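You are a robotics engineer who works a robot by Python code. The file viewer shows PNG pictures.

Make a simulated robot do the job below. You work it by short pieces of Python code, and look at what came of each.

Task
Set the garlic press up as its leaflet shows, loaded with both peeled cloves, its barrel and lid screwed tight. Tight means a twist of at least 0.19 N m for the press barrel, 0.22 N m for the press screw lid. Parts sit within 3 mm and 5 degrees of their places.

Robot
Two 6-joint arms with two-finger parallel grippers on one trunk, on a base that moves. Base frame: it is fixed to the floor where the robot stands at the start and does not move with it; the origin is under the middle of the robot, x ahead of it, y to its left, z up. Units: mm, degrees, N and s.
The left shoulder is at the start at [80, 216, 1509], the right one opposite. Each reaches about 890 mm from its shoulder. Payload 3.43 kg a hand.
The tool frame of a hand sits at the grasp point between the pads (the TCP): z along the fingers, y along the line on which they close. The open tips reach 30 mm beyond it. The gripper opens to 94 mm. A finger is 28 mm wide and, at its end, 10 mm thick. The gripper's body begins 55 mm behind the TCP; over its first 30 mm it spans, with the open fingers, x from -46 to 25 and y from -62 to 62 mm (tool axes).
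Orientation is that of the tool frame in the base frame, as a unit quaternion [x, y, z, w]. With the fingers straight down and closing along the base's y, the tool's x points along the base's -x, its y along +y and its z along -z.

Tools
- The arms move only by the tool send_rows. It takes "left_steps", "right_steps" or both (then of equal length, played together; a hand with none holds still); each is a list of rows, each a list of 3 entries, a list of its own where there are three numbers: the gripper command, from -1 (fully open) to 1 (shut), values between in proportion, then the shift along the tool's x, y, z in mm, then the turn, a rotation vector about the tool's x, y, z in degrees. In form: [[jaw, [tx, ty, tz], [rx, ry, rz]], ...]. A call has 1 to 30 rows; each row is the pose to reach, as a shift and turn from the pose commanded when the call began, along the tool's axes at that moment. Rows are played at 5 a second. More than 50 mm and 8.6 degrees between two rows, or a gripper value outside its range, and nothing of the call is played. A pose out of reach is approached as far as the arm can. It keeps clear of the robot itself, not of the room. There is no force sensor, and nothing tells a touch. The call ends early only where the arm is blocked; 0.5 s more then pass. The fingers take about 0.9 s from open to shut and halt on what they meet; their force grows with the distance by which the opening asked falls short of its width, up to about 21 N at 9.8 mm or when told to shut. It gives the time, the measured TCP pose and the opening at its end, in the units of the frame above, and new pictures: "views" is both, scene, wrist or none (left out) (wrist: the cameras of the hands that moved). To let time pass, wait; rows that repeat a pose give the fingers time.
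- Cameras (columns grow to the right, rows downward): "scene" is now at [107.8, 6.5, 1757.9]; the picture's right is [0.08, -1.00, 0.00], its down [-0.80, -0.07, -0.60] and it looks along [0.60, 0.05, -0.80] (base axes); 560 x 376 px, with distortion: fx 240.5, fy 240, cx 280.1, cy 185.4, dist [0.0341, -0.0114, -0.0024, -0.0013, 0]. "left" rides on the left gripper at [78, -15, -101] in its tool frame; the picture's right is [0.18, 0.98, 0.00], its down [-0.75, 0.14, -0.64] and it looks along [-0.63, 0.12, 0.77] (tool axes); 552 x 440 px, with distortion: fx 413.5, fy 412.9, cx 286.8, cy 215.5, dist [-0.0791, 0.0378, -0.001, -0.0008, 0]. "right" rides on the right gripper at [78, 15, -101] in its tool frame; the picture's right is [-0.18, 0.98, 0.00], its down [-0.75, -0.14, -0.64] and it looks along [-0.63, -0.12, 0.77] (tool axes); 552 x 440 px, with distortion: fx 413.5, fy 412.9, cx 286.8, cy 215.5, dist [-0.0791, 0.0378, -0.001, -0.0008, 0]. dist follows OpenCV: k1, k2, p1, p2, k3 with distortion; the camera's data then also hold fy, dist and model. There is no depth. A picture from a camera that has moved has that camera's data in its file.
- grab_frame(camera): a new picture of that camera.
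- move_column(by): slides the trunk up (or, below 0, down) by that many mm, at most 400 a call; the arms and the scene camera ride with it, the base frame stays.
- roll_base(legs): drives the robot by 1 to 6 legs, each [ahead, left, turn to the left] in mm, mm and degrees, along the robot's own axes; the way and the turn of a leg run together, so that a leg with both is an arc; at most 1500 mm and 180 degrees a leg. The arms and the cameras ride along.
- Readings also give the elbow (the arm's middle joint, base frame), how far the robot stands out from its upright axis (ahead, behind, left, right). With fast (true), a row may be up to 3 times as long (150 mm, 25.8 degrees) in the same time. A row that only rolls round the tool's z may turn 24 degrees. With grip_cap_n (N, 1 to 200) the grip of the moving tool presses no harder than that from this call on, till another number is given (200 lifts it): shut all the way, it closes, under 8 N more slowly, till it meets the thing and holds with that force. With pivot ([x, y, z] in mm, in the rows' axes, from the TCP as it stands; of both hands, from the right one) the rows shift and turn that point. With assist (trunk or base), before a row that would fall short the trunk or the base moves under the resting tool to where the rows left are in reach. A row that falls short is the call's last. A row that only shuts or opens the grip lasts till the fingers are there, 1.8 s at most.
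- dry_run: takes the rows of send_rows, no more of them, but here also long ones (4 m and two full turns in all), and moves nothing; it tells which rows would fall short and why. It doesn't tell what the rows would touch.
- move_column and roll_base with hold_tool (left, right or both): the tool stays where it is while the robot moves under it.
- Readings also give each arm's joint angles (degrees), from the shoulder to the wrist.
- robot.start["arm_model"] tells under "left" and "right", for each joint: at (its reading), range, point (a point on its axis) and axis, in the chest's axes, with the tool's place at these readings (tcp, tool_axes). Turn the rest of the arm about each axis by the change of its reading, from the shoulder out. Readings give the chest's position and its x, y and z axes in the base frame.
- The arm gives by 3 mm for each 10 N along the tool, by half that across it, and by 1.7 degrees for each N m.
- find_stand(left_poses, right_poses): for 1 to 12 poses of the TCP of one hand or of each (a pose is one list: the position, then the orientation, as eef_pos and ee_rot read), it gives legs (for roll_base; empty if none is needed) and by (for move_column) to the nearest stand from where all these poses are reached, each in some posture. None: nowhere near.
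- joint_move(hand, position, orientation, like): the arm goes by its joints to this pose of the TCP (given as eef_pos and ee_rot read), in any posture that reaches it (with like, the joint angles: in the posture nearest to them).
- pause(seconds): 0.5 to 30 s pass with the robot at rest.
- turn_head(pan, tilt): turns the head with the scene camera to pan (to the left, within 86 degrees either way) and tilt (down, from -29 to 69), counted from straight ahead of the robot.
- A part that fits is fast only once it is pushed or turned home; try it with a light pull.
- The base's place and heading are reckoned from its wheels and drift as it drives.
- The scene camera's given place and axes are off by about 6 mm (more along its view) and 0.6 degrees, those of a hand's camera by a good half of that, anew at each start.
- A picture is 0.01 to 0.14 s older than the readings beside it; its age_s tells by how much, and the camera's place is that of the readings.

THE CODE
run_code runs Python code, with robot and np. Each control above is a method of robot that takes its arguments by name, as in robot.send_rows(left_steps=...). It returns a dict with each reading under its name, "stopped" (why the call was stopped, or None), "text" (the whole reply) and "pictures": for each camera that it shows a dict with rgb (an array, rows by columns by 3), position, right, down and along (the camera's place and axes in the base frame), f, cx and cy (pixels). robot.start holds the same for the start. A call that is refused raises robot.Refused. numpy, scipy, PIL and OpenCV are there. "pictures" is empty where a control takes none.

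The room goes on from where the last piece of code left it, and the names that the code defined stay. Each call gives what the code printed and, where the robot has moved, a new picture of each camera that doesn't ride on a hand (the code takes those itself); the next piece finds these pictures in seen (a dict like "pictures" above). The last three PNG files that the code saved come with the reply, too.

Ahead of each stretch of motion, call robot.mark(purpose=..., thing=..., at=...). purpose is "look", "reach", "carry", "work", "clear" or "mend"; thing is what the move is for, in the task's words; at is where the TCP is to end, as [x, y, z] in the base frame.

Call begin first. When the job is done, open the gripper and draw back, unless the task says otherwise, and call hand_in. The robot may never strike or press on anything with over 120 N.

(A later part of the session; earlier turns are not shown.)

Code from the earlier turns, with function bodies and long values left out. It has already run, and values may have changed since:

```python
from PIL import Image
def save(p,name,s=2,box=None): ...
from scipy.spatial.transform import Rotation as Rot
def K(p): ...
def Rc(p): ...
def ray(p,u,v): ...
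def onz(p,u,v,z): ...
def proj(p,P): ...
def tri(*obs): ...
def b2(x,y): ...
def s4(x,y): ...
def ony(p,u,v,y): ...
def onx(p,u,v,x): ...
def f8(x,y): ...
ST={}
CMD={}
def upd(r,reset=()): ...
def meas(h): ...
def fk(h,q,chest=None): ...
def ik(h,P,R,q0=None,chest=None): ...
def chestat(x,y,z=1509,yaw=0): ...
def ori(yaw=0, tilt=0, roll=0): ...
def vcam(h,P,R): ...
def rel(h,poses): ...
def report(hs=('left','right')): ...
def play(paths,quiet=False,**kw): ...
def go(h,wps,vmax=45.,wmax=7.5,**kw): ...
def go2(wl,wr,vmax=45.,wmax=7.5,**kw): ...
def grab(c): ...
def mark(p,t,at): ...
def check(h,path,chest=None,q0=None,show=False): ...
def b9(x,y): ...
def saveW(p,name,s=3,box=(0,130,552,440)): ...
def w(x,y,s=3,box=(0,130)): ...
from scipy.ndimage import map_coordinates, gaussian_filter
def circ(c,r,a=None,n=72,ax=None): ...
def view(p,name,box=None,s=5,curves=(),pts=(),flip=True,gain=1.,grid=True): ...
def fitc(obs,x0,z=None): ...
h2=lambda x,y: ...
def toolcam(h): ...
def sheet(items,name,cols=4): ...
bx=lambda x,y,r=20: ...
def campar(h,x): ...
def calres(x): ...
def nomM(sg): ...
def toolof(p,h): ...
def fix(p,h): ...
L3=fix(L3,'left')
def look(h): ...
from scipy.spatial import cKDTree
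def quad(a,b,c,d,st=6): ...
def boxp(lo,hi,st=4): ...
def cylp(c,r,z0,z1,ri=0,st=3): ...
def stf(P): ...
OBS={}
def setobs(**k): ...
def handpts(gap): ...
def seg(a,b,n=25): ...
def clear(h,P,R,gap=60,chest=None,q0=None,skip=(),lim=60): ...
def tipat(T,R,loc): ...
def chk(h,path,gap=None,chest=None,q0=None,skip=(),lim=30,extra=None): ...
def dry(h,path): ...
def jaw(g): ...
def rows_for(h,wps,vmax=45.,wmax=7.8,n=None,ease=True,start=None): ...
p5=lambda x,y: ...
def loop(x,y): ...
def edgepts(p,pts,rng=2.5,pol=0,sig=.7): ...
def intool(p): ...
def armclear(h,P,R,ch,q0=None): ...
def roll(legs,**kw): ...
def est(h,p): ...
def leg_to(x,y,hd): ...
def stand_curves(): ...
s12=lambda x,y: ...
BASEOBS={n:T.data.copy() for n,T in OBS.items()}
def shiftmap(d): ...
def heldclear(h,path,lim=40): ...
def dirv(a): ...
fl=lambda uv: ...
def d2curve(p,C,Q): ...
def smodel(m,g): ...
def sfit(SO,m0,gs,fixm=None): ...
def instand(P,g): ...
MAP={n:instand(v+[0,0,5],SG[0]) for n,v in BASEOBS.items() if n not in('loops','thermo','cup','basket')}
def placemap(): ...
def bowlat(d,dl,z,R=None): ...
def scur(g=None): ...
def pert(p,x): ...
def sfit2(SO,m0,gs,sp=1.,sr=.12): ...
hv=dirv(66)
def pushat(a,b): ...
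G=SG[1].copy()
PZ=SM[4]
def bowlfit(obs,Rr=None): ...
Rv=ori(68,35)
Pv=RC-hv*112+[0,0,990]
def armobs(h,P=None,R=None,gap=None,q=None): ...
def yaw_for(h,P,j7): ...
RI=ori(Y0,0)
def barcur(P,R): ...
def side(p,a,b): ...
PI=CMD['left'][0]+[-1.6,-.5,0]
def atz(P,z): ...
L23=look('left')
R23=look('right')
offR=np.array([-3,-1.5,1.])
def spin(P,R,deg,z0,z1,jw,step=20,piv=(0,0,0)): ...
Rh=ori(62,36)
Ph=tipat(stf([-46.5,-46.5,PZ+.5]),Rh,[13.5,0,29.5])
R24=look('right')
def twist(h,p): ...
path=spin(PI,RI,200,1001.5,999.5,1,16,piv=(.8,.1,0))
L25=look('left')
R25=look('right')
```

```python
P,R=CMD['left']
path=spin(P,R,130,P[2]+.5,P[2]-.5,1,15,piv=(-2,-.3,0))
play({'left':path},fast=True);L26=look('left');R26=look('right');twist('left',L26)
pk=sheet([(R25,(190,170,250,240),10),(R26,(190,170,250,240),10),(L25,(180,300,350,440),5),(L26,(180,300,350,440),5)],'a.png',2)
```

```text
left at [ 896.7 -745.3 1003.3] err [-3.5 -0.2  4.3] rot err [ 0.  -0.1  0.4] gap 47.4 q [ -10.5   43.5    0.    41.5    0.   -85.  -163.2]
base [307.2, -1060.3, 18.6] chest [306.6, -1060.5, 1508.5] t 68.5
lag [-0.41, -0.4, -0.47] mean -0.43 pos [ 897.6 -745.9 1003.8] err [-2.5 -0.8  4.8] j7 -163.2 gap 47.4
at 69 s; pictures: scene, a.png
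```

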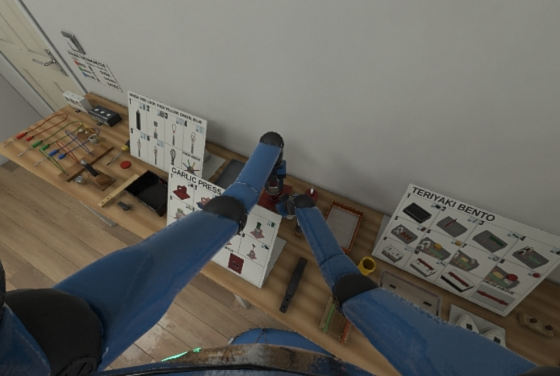

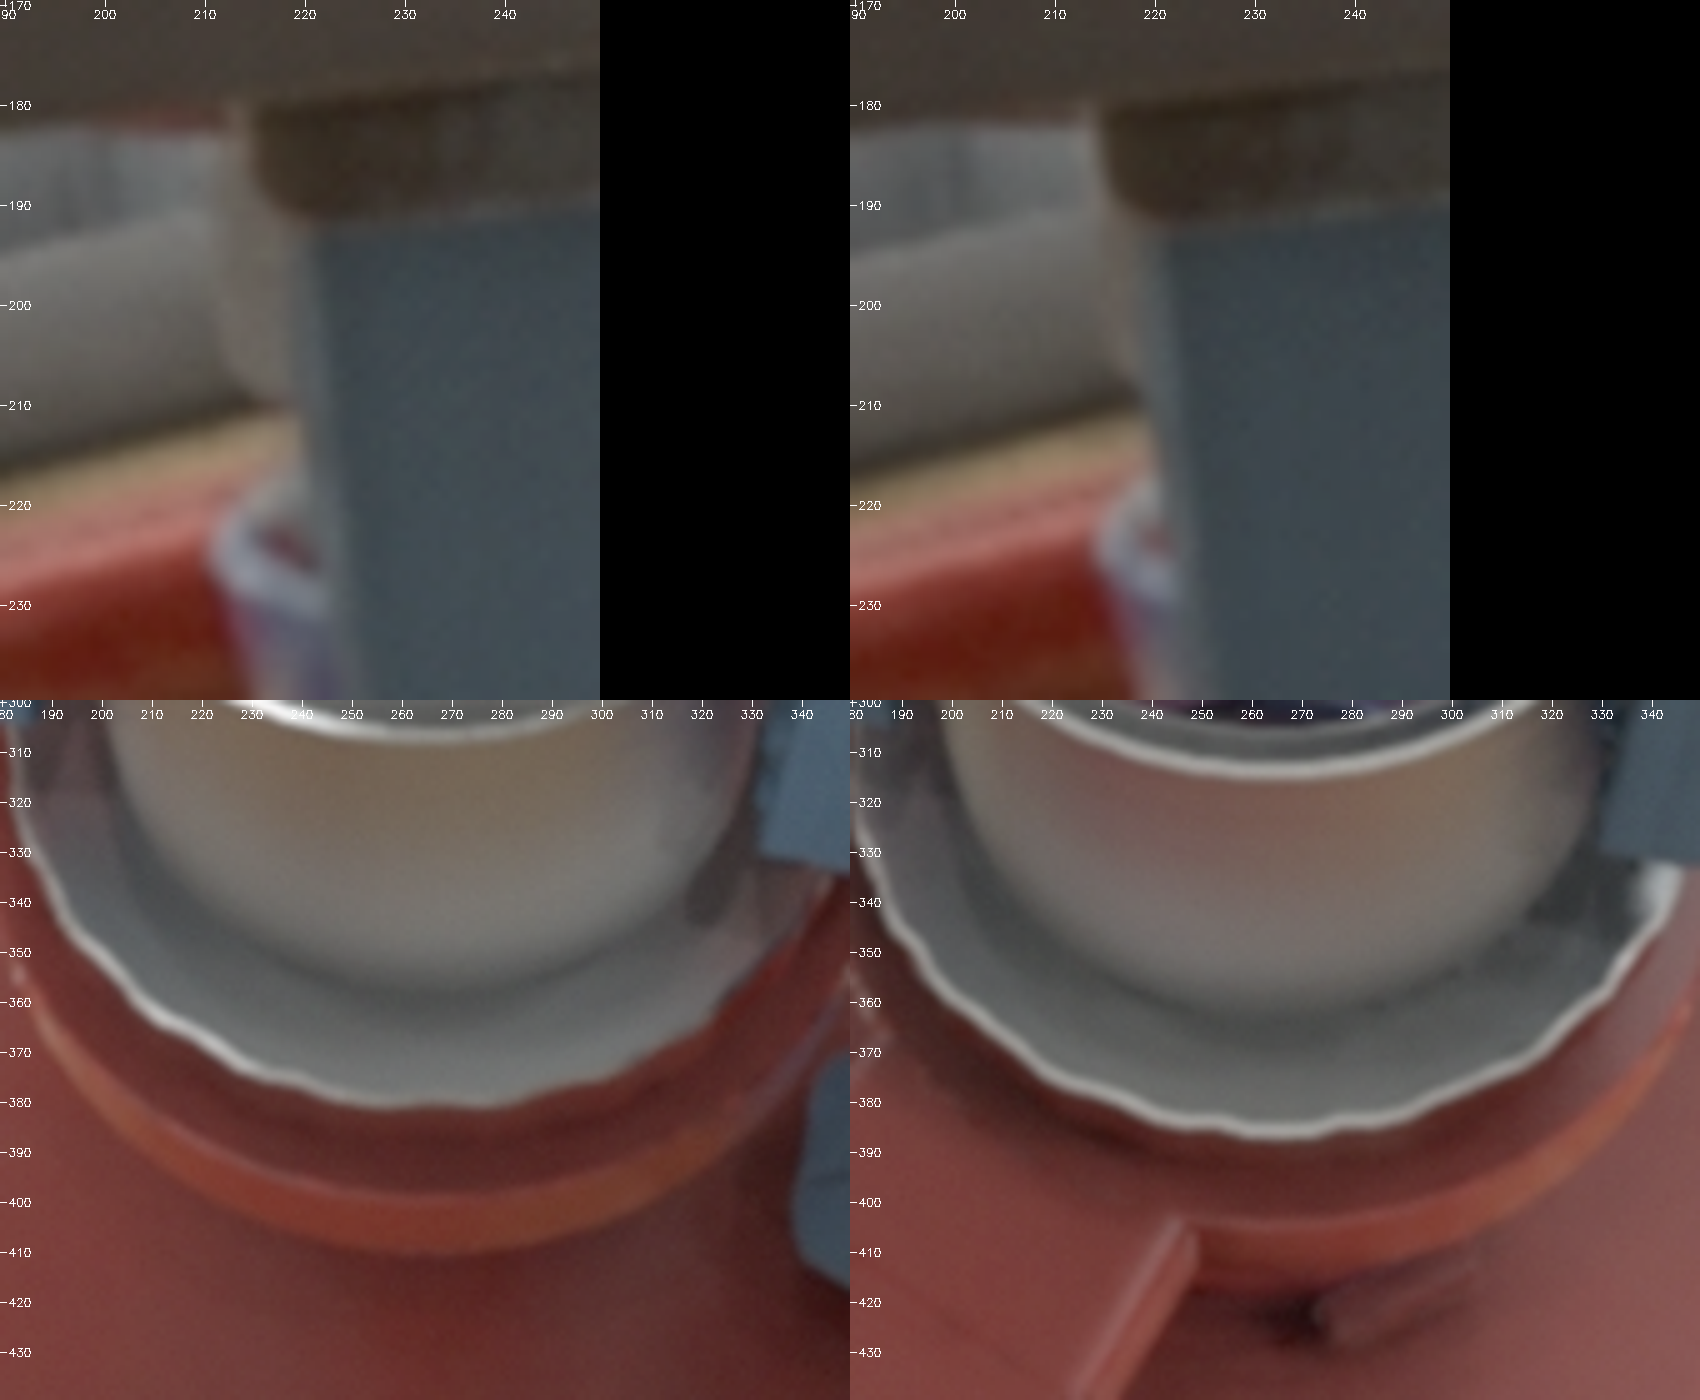

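```python
def avg(h,n=6):
    ps=[look(h) for _ in range(n)];p=dict(ps[0]);p['rgb']=np.mean([q['rgb'].astype(float) for q in ps],0).round().astype(np.uint8);return p
R26a=avg('right');L26a=avg('left')
def enh(p,box,s,lo=None,hi=None):
    a=p['rgb'][::-1,::-1][box[1]:box[3],box[0]:box[2]].astype(float);a=gaussian_filter(a,(.6,.6,0))
    lo=np.percentile(a,1) if lo is None else lo;hi=np.percentile(a,99.5) if hi is None else hi
    return np.array(Image.fromarray(np.clip((a-lo)/(hi-lo)*255,0,255).astype(np.uint8)).resize(((box[2]-box[0])*s,(box[3]-box[1])*s),Image.BICUBIC))
im=np.hstack([enh(p,(196,176,232,238),14,20,120) for p in(R24,R25,R26a)])
for y in range(180,238,5): im[(y-176)*14+7,::6]=255
Image.fromarray(im).save('a.png')
v26=view(L26a,'b.png',(160,160,370,440),5,gain=1.5)
print(ST['time_s'])
```

```text
68.5
at 69 s; pictures: a.png, b.png
```

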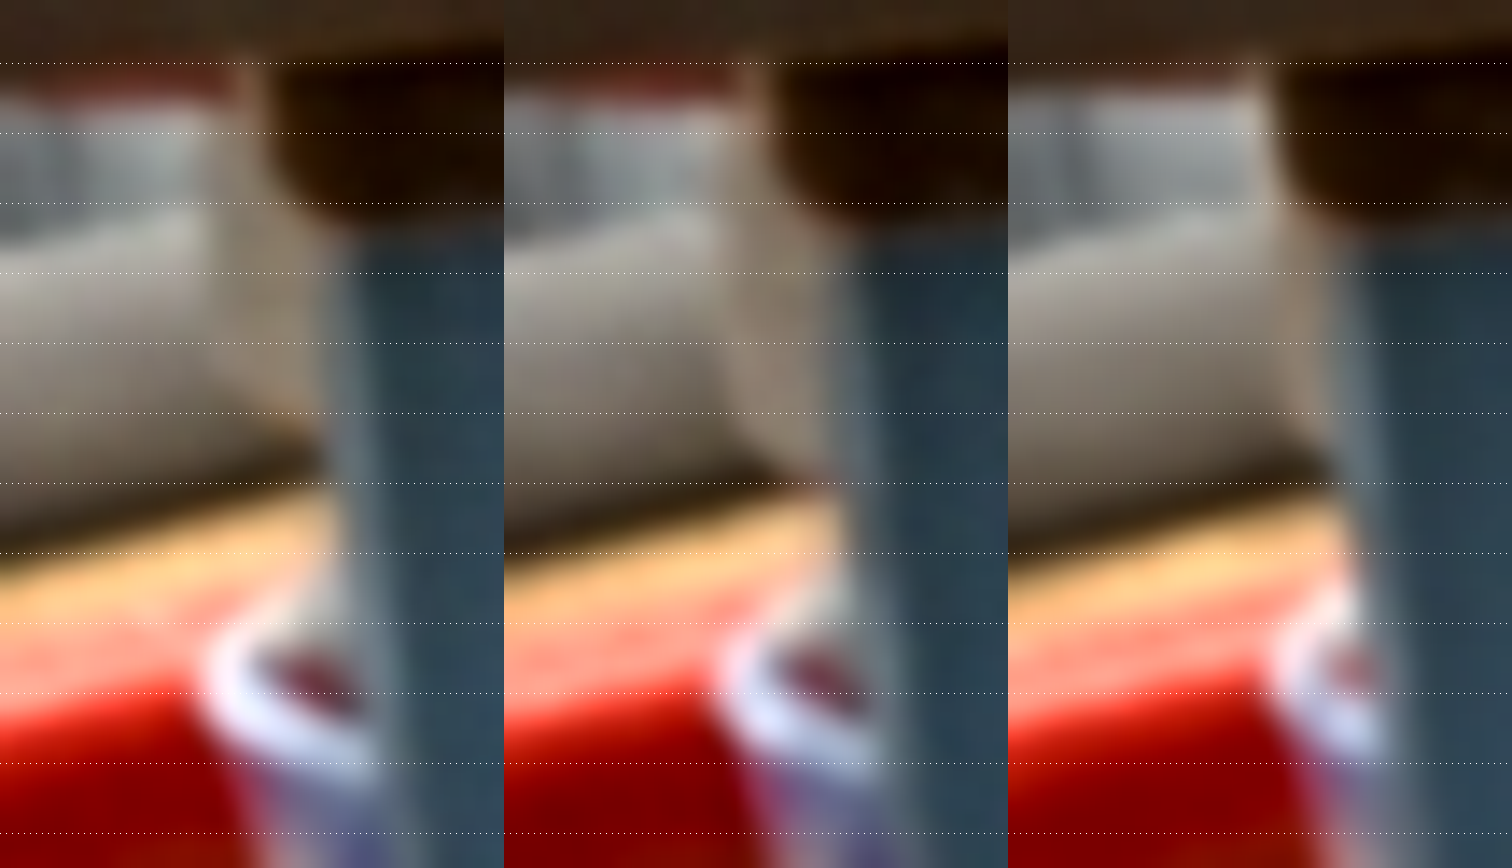

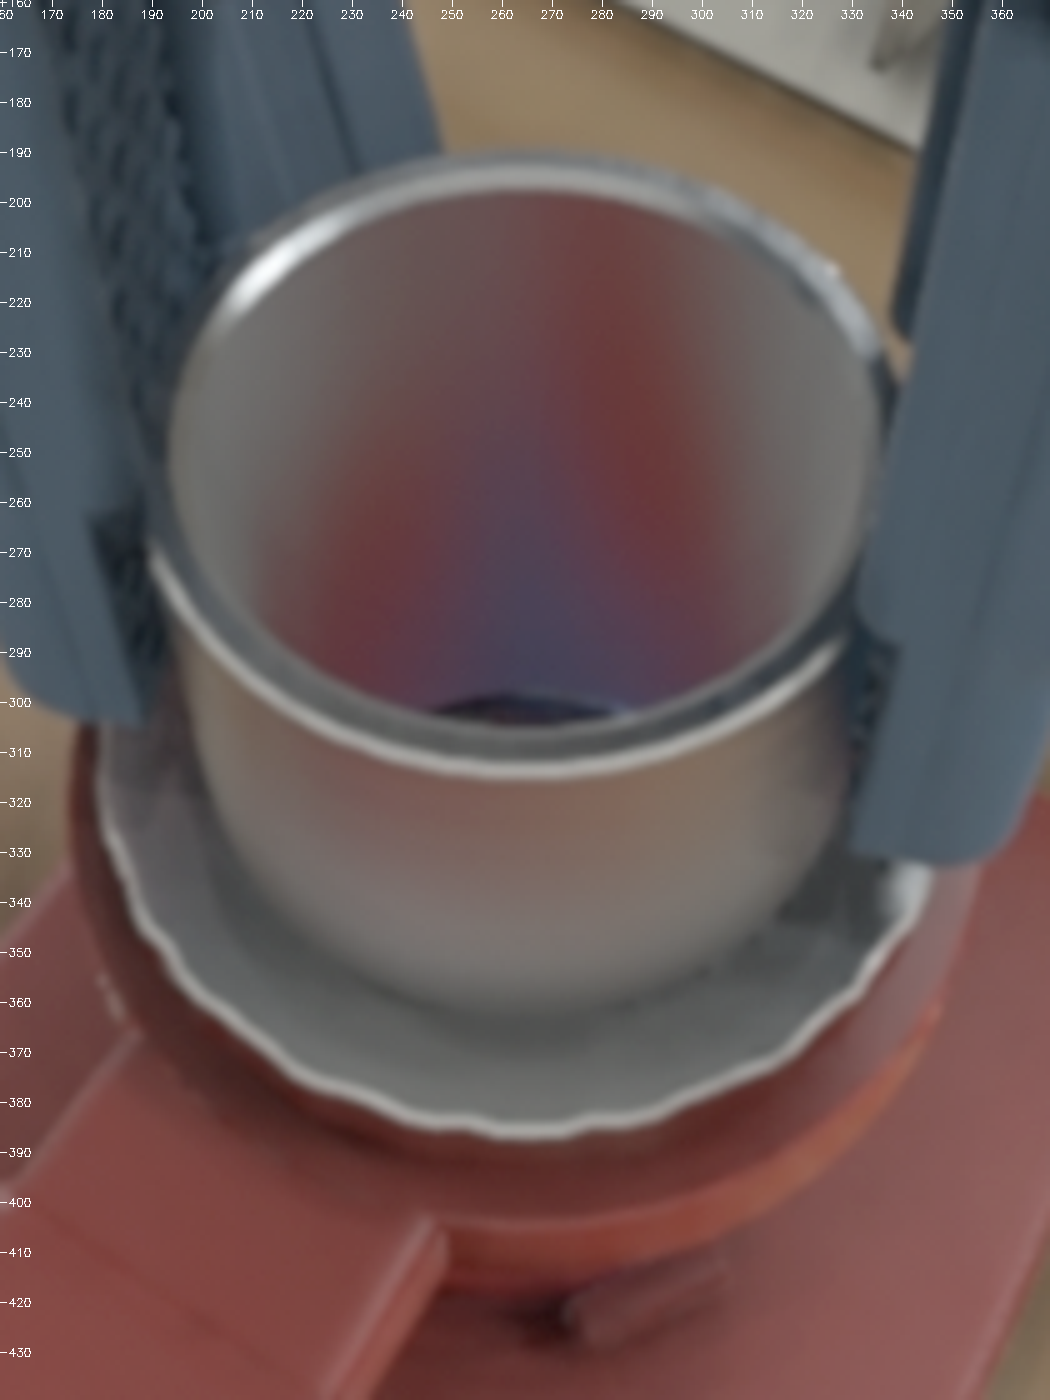

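```python
P,R=CMD['left'];PA=np.array([896.9,-745.2,1001.])
path=[(PA,R,jaw(60))]*2+[(p,r,jaw(60)) for p,r,j in spin(PA,R,-90,1001,1001,0,22.5)]
path+=[(path[-1][0],path[-1][1],1.)]
mark('work','press barrel',PA);play({'left':path});L27=avg('left',3);twist('left',L27)
P,R=CMD['left'];play({'left':spin(P,R,8,P[2],P[2],1,4)});L28=avg('left',3);twist('left',L28);R28=look('right')
pk=sheet([(L27,(170,280,360,440),5),(L28,(170,280,360,440),5)],'a.png',2)
```

```text
left at [ 898.9 -745.2 1003.9] err [2.  0.  2.9] rot err [ 0.2 -0.3  0.2] gap 47.6 q [-10.5  42.9   0.   43.   -0.1 -85.6 -73.4]
base [307.3, -1060.4, 18.6] chest [308.5, -1058.6, 1508.6] t 71.2
lag [-0.2, -0.09, -0.25] mean -0.18 pos [ 898.8 -744.7 1004.2] err [1.9 0.5 3.2] j7 -73.4 gap 47.6
left at [ 898.7 -744.8 1004.8] err [1.8 0.4 3.8] rot err [-0.1 -0.2  1.3] gap 48.5 q [-10.4  43.2   0.   42.5   0.1 -85.5 -80.5]
base [307.2, -1060.3, 18.6] chest [308.7, -1058.3, 1508.6] t 72.0
lag [-1.27, -1.23, -1.27] mean -1.26 pos [ 899.2 -744.3 1004.8] err [2.3 0.9 3.8] j7 -80.5 gap 48.5
at 72 s; pictures: scene, a.png
```

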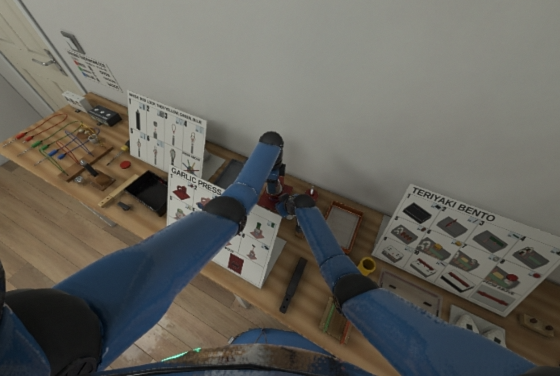

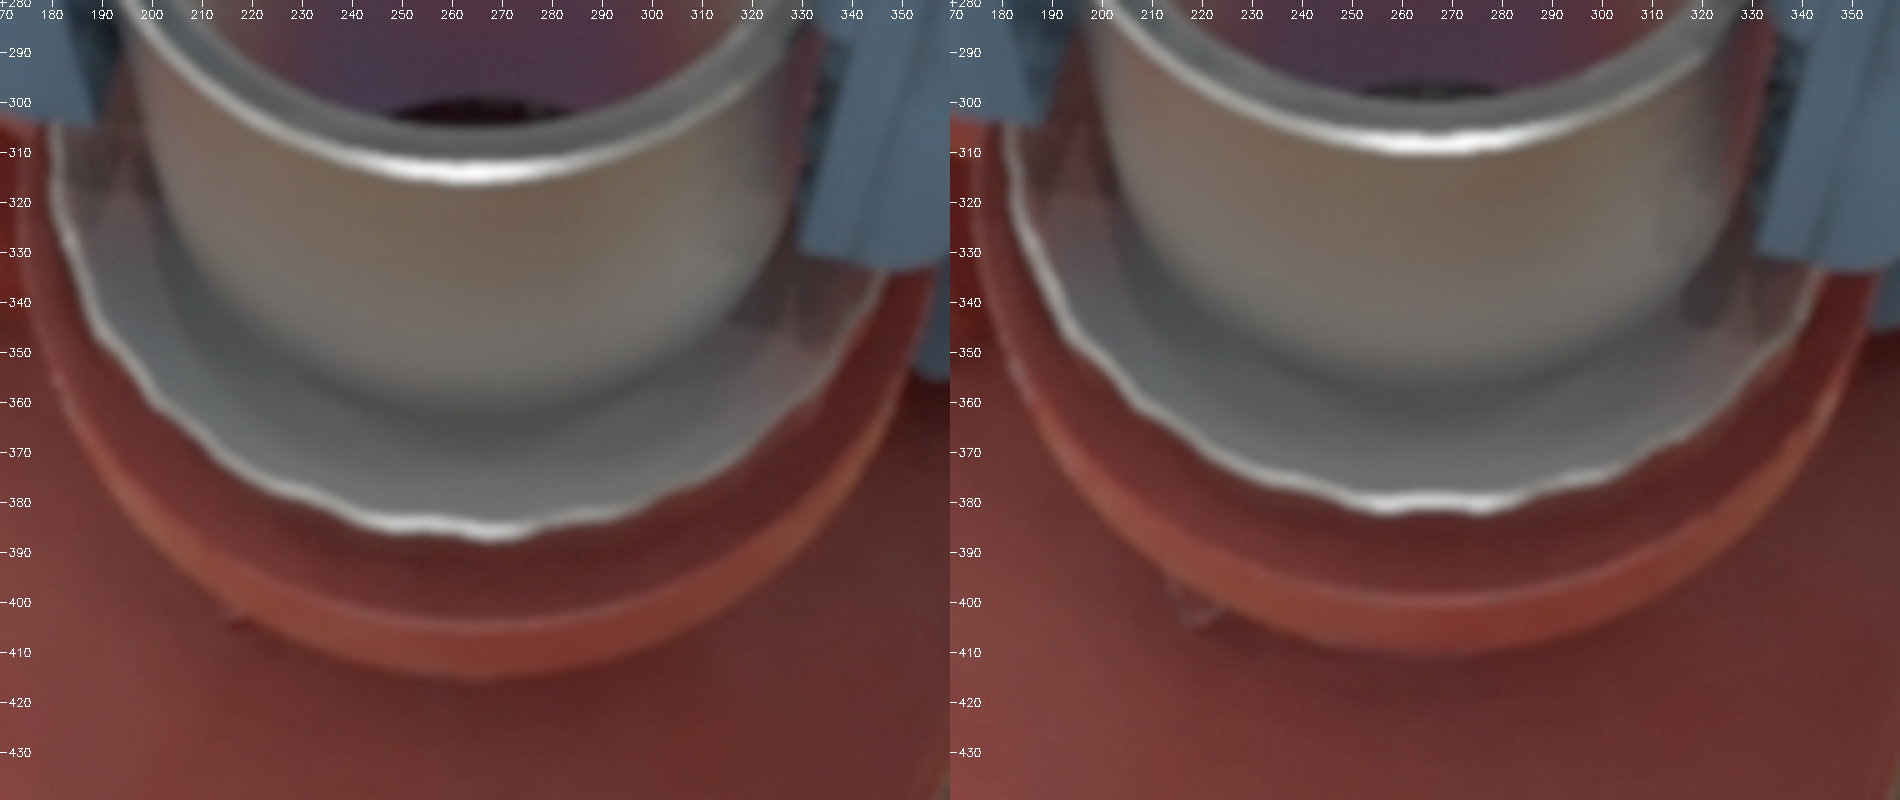

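```python
def basepose(rel_,yaw,tilt,roll=0):
    x,y,hd=ST['robot x, y, heading'];return np.array([x,y,0])+Rot.from_euler('z',hd,degrees=True).apply(rel_),ori(hd+yaw,tilt,roll)
P,R=CMD['left'];PLc,RLc=basepose([620,240,1225],0,24,10)
OBS.pop('other',None);MAP['barrel']=np.vstack([cylp([0,0],24.6,925,996,21.5),cylp([0,0],33,952,960,24)]);placemap()
pl=[(P,R,jaw(64))]*2+rows_for('left',[(P+[0,0,55],R,jaw(66),25),(np.array([870,-700,1150.]),ori(-10,10,15),jaw(60)),(PLc,RLc,jaw(50))])
pl=pl[:2]+[(p,r,jaw(64) if p[2]<1050 else j) for p,r,j in pl[2:]]
Pr,Rr=CMD['right']
pr=[(Pr,Rr,1.)]*5+rows_for('right',[(Pr+[0,0,20]-hv*5,Rr,1,12),(Pv,Rv,-1,25)])
pr=[(p,r,1. if p[2]<945 else j) for p,r,j in pr]
chk('left',pl,lim=40);chk('right',pr,lim=20)
mark('clear','press barrel',PLc);play({'left':pl,'right':pr});R29=avg('right',3)
pk=sheet([(R23,(170,170,360,340),5),(R29,(170,170,360,340),5)],'a.png',2)
```

```text
left 17 rows; ik 0 qmin [ -10.6   29.     0.    42.1    0.  -111.9  -81.6] qmax [  2.8  43.1   0.  106.8   4.3 -85.2 -12.1] [(4, 'fing-barrel'), (19, 'fing-ring'), (20, 'fing-col'), (32, 'elb-leaf'), (33, 'fore-leaf')]
right 11 rows; ik 0 qmin [-24.9  16.1   0.   52.   14.9 -64.1 -33.1] qmax [-19.8  24.2   0.   78.1  18.3 -42.8 -25.6] [(1, 'fing-plate'), (4, 'fing-table'), (8, 'cam-block'), (12, 'fing-bowl'), (13, 'fing-piston'), (16, 'fing-ring')]
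left at [ 817.2 -636.6 1228.1] err [-1.1 -1.5  3.1] rot err [-0.  -0.2  0.1] gap 50.5 q [   2.8   29.     0.   107.7    1.5 -112.4  -11.9]
right at [ 851.2 -844.4  990. ] err [-3.  -0.2  0. ] rot err [0.1 0.1 0.3] gap 93.4 q [-20.   15.6   0.   79.1  18.4 -64.3 -33. ]
base [307.2, -1060.4, 18.6] chest [309.2, -1057.4, 1509.3] t 76.3
at 76 s; pictures: scene, a.png
```

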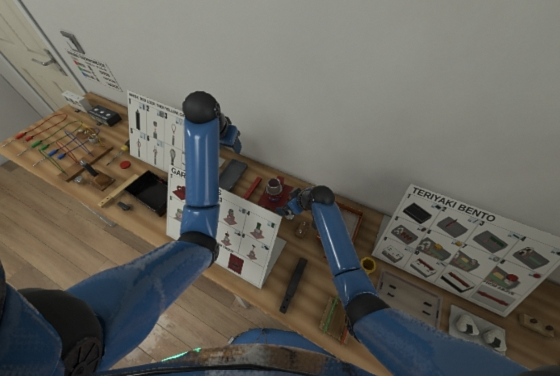

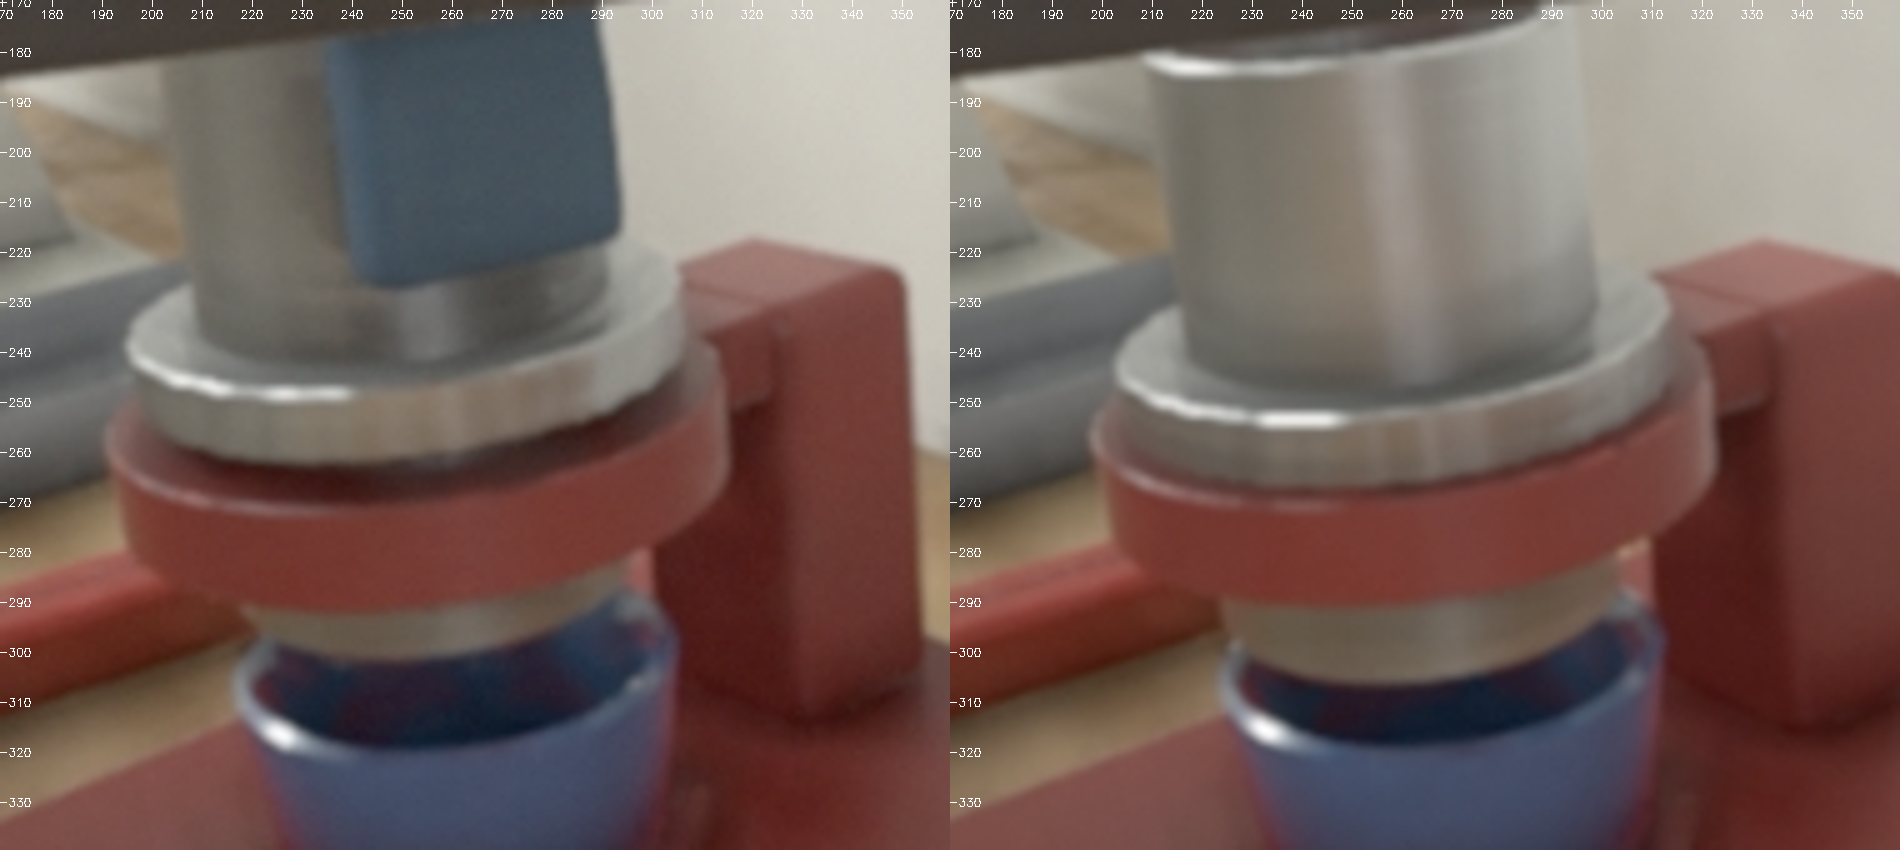

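```python
PRc,RRc=basepose([620,-200,1225],0,25,-5)
path=rows_for('right',[(np.array([872,-900,1080.]),ori(52,32),-1),(PRc,RRc,jaw(80))]);chk('right',path,lim=50)
def legs_via(pts):
    x0,y0,h0=ST['robot x, y, heading'];out=[]
    for x,y,hd in pts:
        t=np.radians(hd-h0);d=Rot.from_euler('z',-(h0+(hd-h0)/2),degrees=True).apply([x-x0,y-y0,0])/np.sinc(t/2/np.pi)
        out.append([d[0],d[1],hd-h0]);x0,y0,h0=x,y,hd
    return out
if dry('right',path):
    mark('reach','green sieve basket',[1005,163,972]);play({'right':path})
    r=roll(legs_via([(250,-690,9),(315,270,0)]));S30=r['pictures']['scene'];R30=look('right');L30=look('left')
    lc=[circ([1010,164,880],20),circ([1010,164,949],24),circ([820,329,885],43),circ([805,240,903],20)]
    view(S30,'a.png',(150,90,450,300),5,flip=False,curves=lc);view(L30,'b.png',s=3,curves=lc);view(R30,'c.png',s=3,curves=lc)
```

```text
right 9 rows; ik 0 qmin [ -19.3   14.     0.    83.6   -0.8 -111.1  -28.5] qmax [ -1.6  28.2   0.  109.2  15.9 -67.9  -3.7] [(40, 'fing-wall'), (45, 'body-wall')]
every row is in reach
right at [  956.1 -1053.5  1225.8] err [-2.5 -1.3  0.8] rot err [0.  0.4 0.3] gap 79.5 q [  -1.6   28.1    0.   108.6   -0.5 -111.9   -3.7]
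base [307.2, -1060.4, 18.6] chest [309.2, -1057.4, 1509.3] t 78.6
stopped None
left at [ 942.1  518.5 1227.7] err [-0.1  0.3  0.3] rot err [ 0.1  0.  -0. ] gap 50.5 q [   2.8   29.     0.   107.6    1.5 -112.4  -12.1]
right at [ 929.6   79.  1226.8] err [-0.4  0.6  0.6] rot err [-0.   0.1 -0. ] gap 79.5 q [  -1.7   28.1    0.   108.6   -0.6 -111.9   -3.7]
base [320.8, 292.8, -1.5] chest [321.1, 294.0, 1507.7] t 85.7
at 86 s; pictures: scene, a.png, b.png, c.png
```

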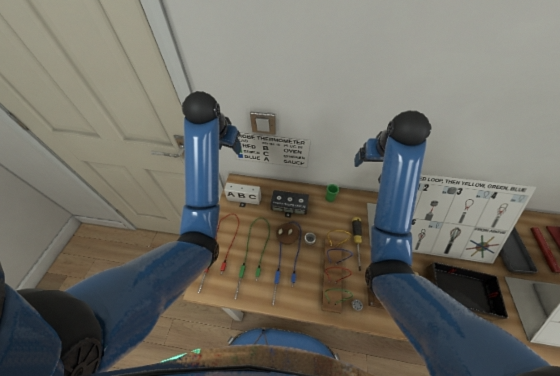

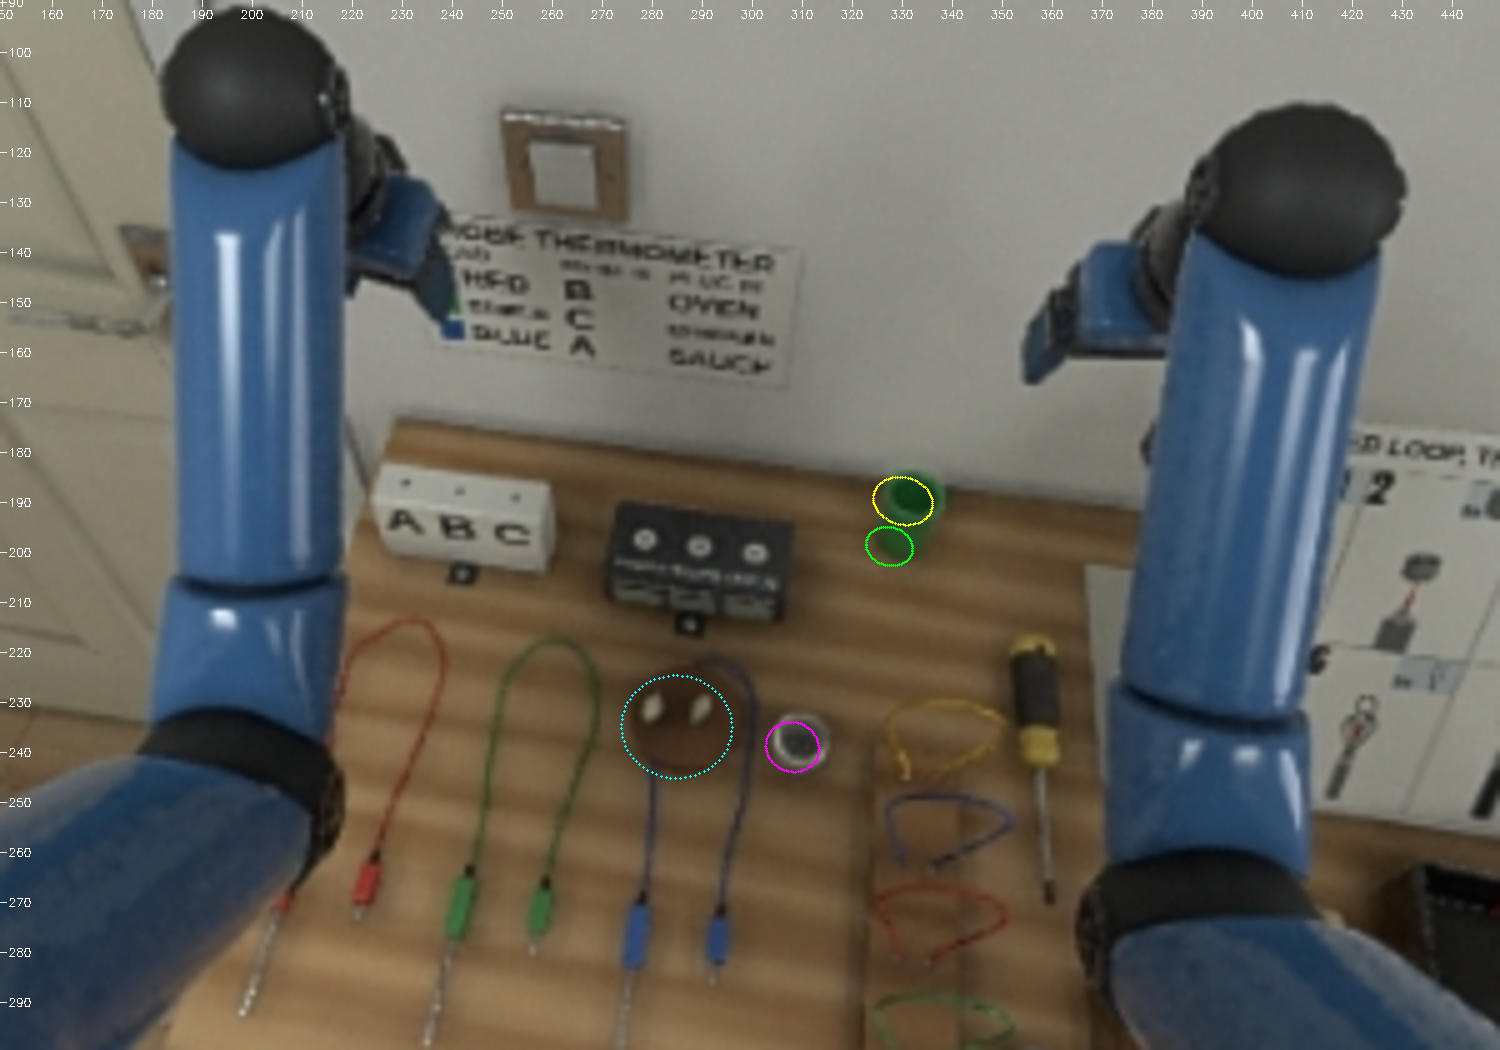

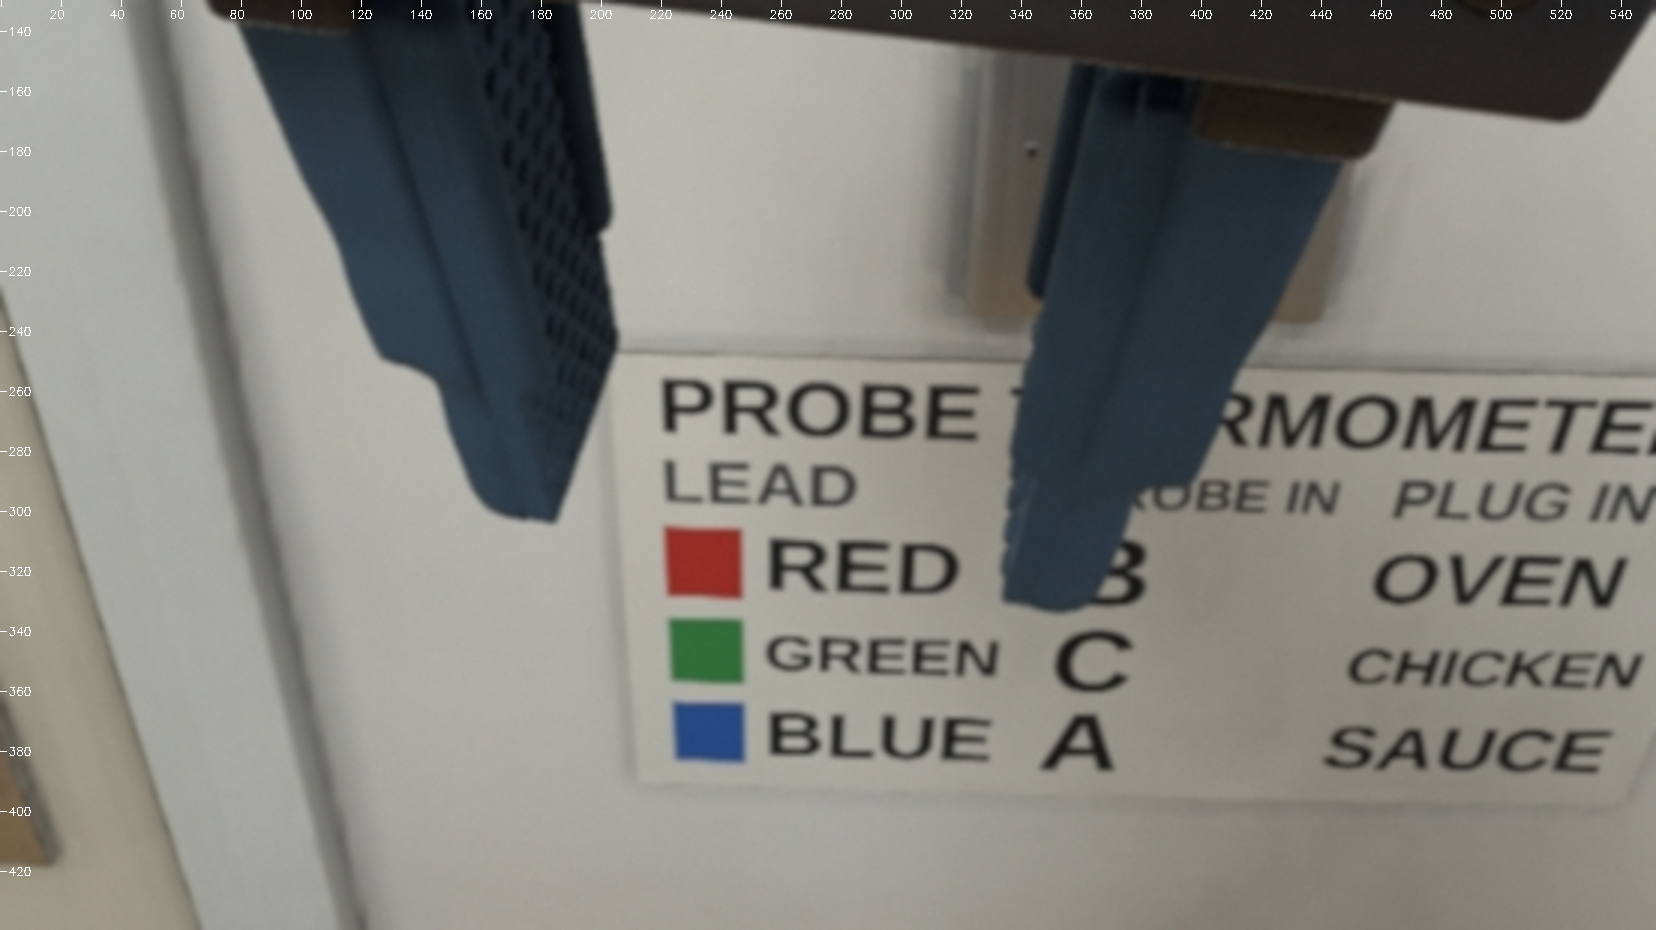

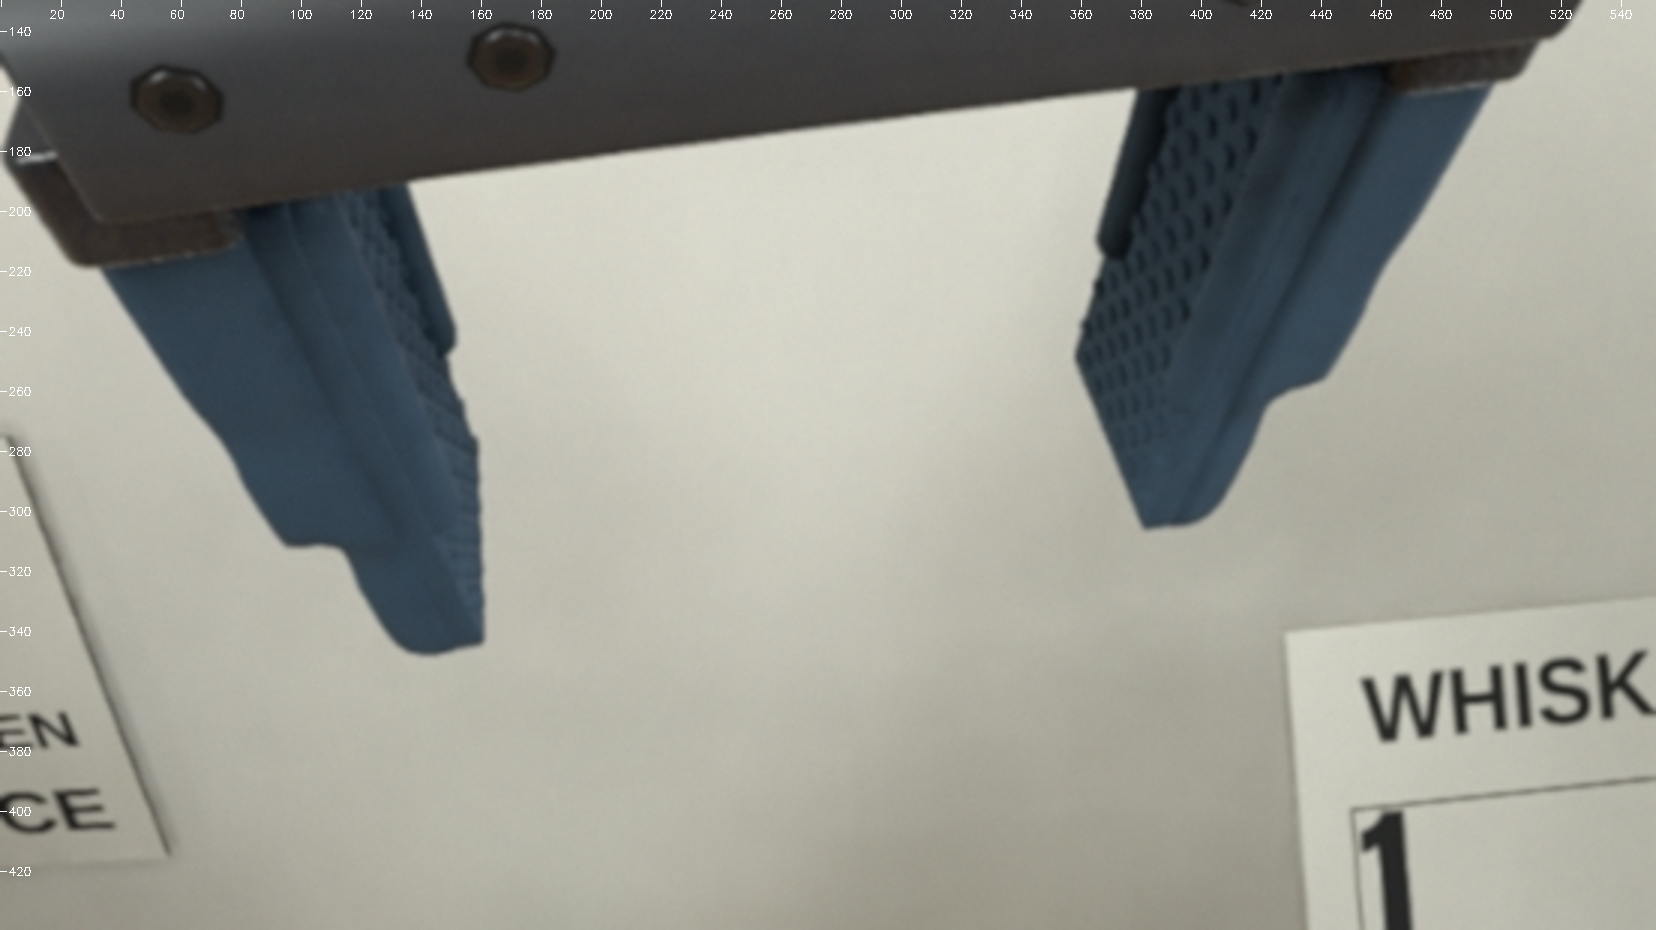

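```python
s30=lambda x,y:(150+(x+.5)/5-.5,90+(y+.5)/5-.5)
print('whisk TL',onz(R30,*w(1284,632),1146),'basket',onz(S30,*s30(912,497),949),'cloves',onz(S30,*s30(652,708),893),onz(S30,*s30(701,709),893))
cl=[[onz(L3,*w(*q),893) for q in qq] for qq in([(422,820),(481,714)],[(655,738),(586,840)])]
for a,b in cl: print((a+b)/2,np.linalg.norm(a-b),np.degrees(np.arctan2(*(b-a)[[1,0]])))
def leftmap(d):
    OBS.clear()
    for n in('whisk','wall','thermo','cup','loops','leaf'): OBS[n]=cKDTree(BASEOBS[n]+np.array(d,float))
    OBS['basket']=cKDTree(cylp([1009+d[0],164+d[1]],24,880,949))
leftmap([0,-14,5])
BK=np.array([1009,150,949.]);RK=ori(8,15);PK=tipat(BK+[0,0,-8],RK,[0,0,30])
print(PK,clear('right',PK,RK,70,lim=50))
CL=np.array([832,298,893.]);RCl=ori(-25,0)
wl=[([890,420,1120],ori(-12,10,3),jaw(50)),(CL+[0,0,85],RCl,jaw(46))]
wr=[([965,135,1120],ori(5,19,-2),jaw(76)),(PK-RK.apply([0,0,45]),RK,jaw(74))]
n=max(len(rows_for('left',wl)),len(rows_for('right',wr)));pl=rows_for('left',wl,n=n);pr=rows_for('right',wr,n=n)
chk('right',pr,lim=50);setobs(other=armobs('right',*pr[-1][:2],74));chk('left',pl,lim=60);dry('left',pl);dry('right',pr)
```

```text
whisk TL [ 963.3   -3.1 1146. ] basket [1014.2  156.3  949. ] cloves [828.5 349.1 893. ] [832.1 311.1 893. ]
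[819.4 352.4 893. ] 23.823300187660646 -10.710397119650542
[821.9 316.6 893. ] 24.26713404457453 159.8186562327537
[1001.3  148.9  970. ] (array([ -8. ,  36.4,   0. ,  47.6,   0.5, -68.9,  -1.3]), 0.0, [(11, 'fing-basket'), (30, 'body-wall'), (41, 'fing-wall')])
right 9 rows; ik 0 qmin [  -8.    27.7    0.    62.4   -1.  -110.2   -3. ] qmax [ -2.8  32.4   0.  106.4   0.5 -79.8  -0.9] [(38, 'fing-basket'), (42, 'body-wall')]
left 9 rows; ik 0 qmin [ -24.9   18.4    0.    78.1   -0.5 -113.2  -11.3] qmax [  1.1  27.6   0.  107.3   1.  -97.5   1.1] [(49, 'fing-cup')]
every row is in reach
every row is in reach
at 86 s; pictures: scene
```

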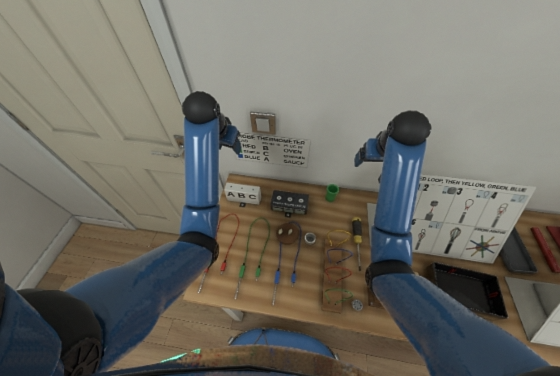

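```python
CL=np.array([822,339,893.]);RCl=ori(-12,0)
wl=[([885,440,1120],ori(-6,11,4),jaw(46)),(CL+[0,0,75],RCl,jaw(40))]
n=max(len(rows_for('left',wl)),len(rows_for('right',wr)));pl=rows_for('left',wl,n=n);pr=rows_for('right',wr,n=n)
chk('left',pl,lim=60)
mark('reach','green sieve basket and garlic clove',PK);play({'left':pl,'right':pr});L31=look('left');R31=look('right');print(L31['tool'][0],R31['tool'][0])
v31=view(R31,'a.png',(170,200,380,440),6,gain=1.3,curves=[circ(BK,24),circ(atz(BK,880),20)])
v31l=view(L31,'b.png',(160,220,440,440),5,gain=1.2,curves=[circ(CL,12),circ([820,315,885],43)])
```

```text
left 9 rows; ik 0 qmin [ -20.7   14.8    0.    82.7   -1.  -113.1  -10.8] qmax [  1.4  27.3   0.  107.7   0.9 -97.7  10. ] [(58, 'fing-table')]
left at [819.9 335.8 967.6] err [-2.1 -3.2 -0.4] rot err [ 0.3 -0.3 -0. ] gap 40.7 q [-21.   15.    0.   82.5  -0.4 -97.5  10.3]
right at [ 987.7  146.7 1014.1] err [-2.1 -0.6  0.7] rot err [0.1 0.1 0.2] gap 73.9 q [ -8.   32.5   0.   62.2   0.4 -79.8  -1.4]
base [320.8, 292.5, -1.5] chest [320.9, 292.0, 1507.5] t 88.1
[821.9 336.6 968.3] [ 990.1  145.1 1013.9]
at 88 s; pictures: scene, a.png, b.png
```

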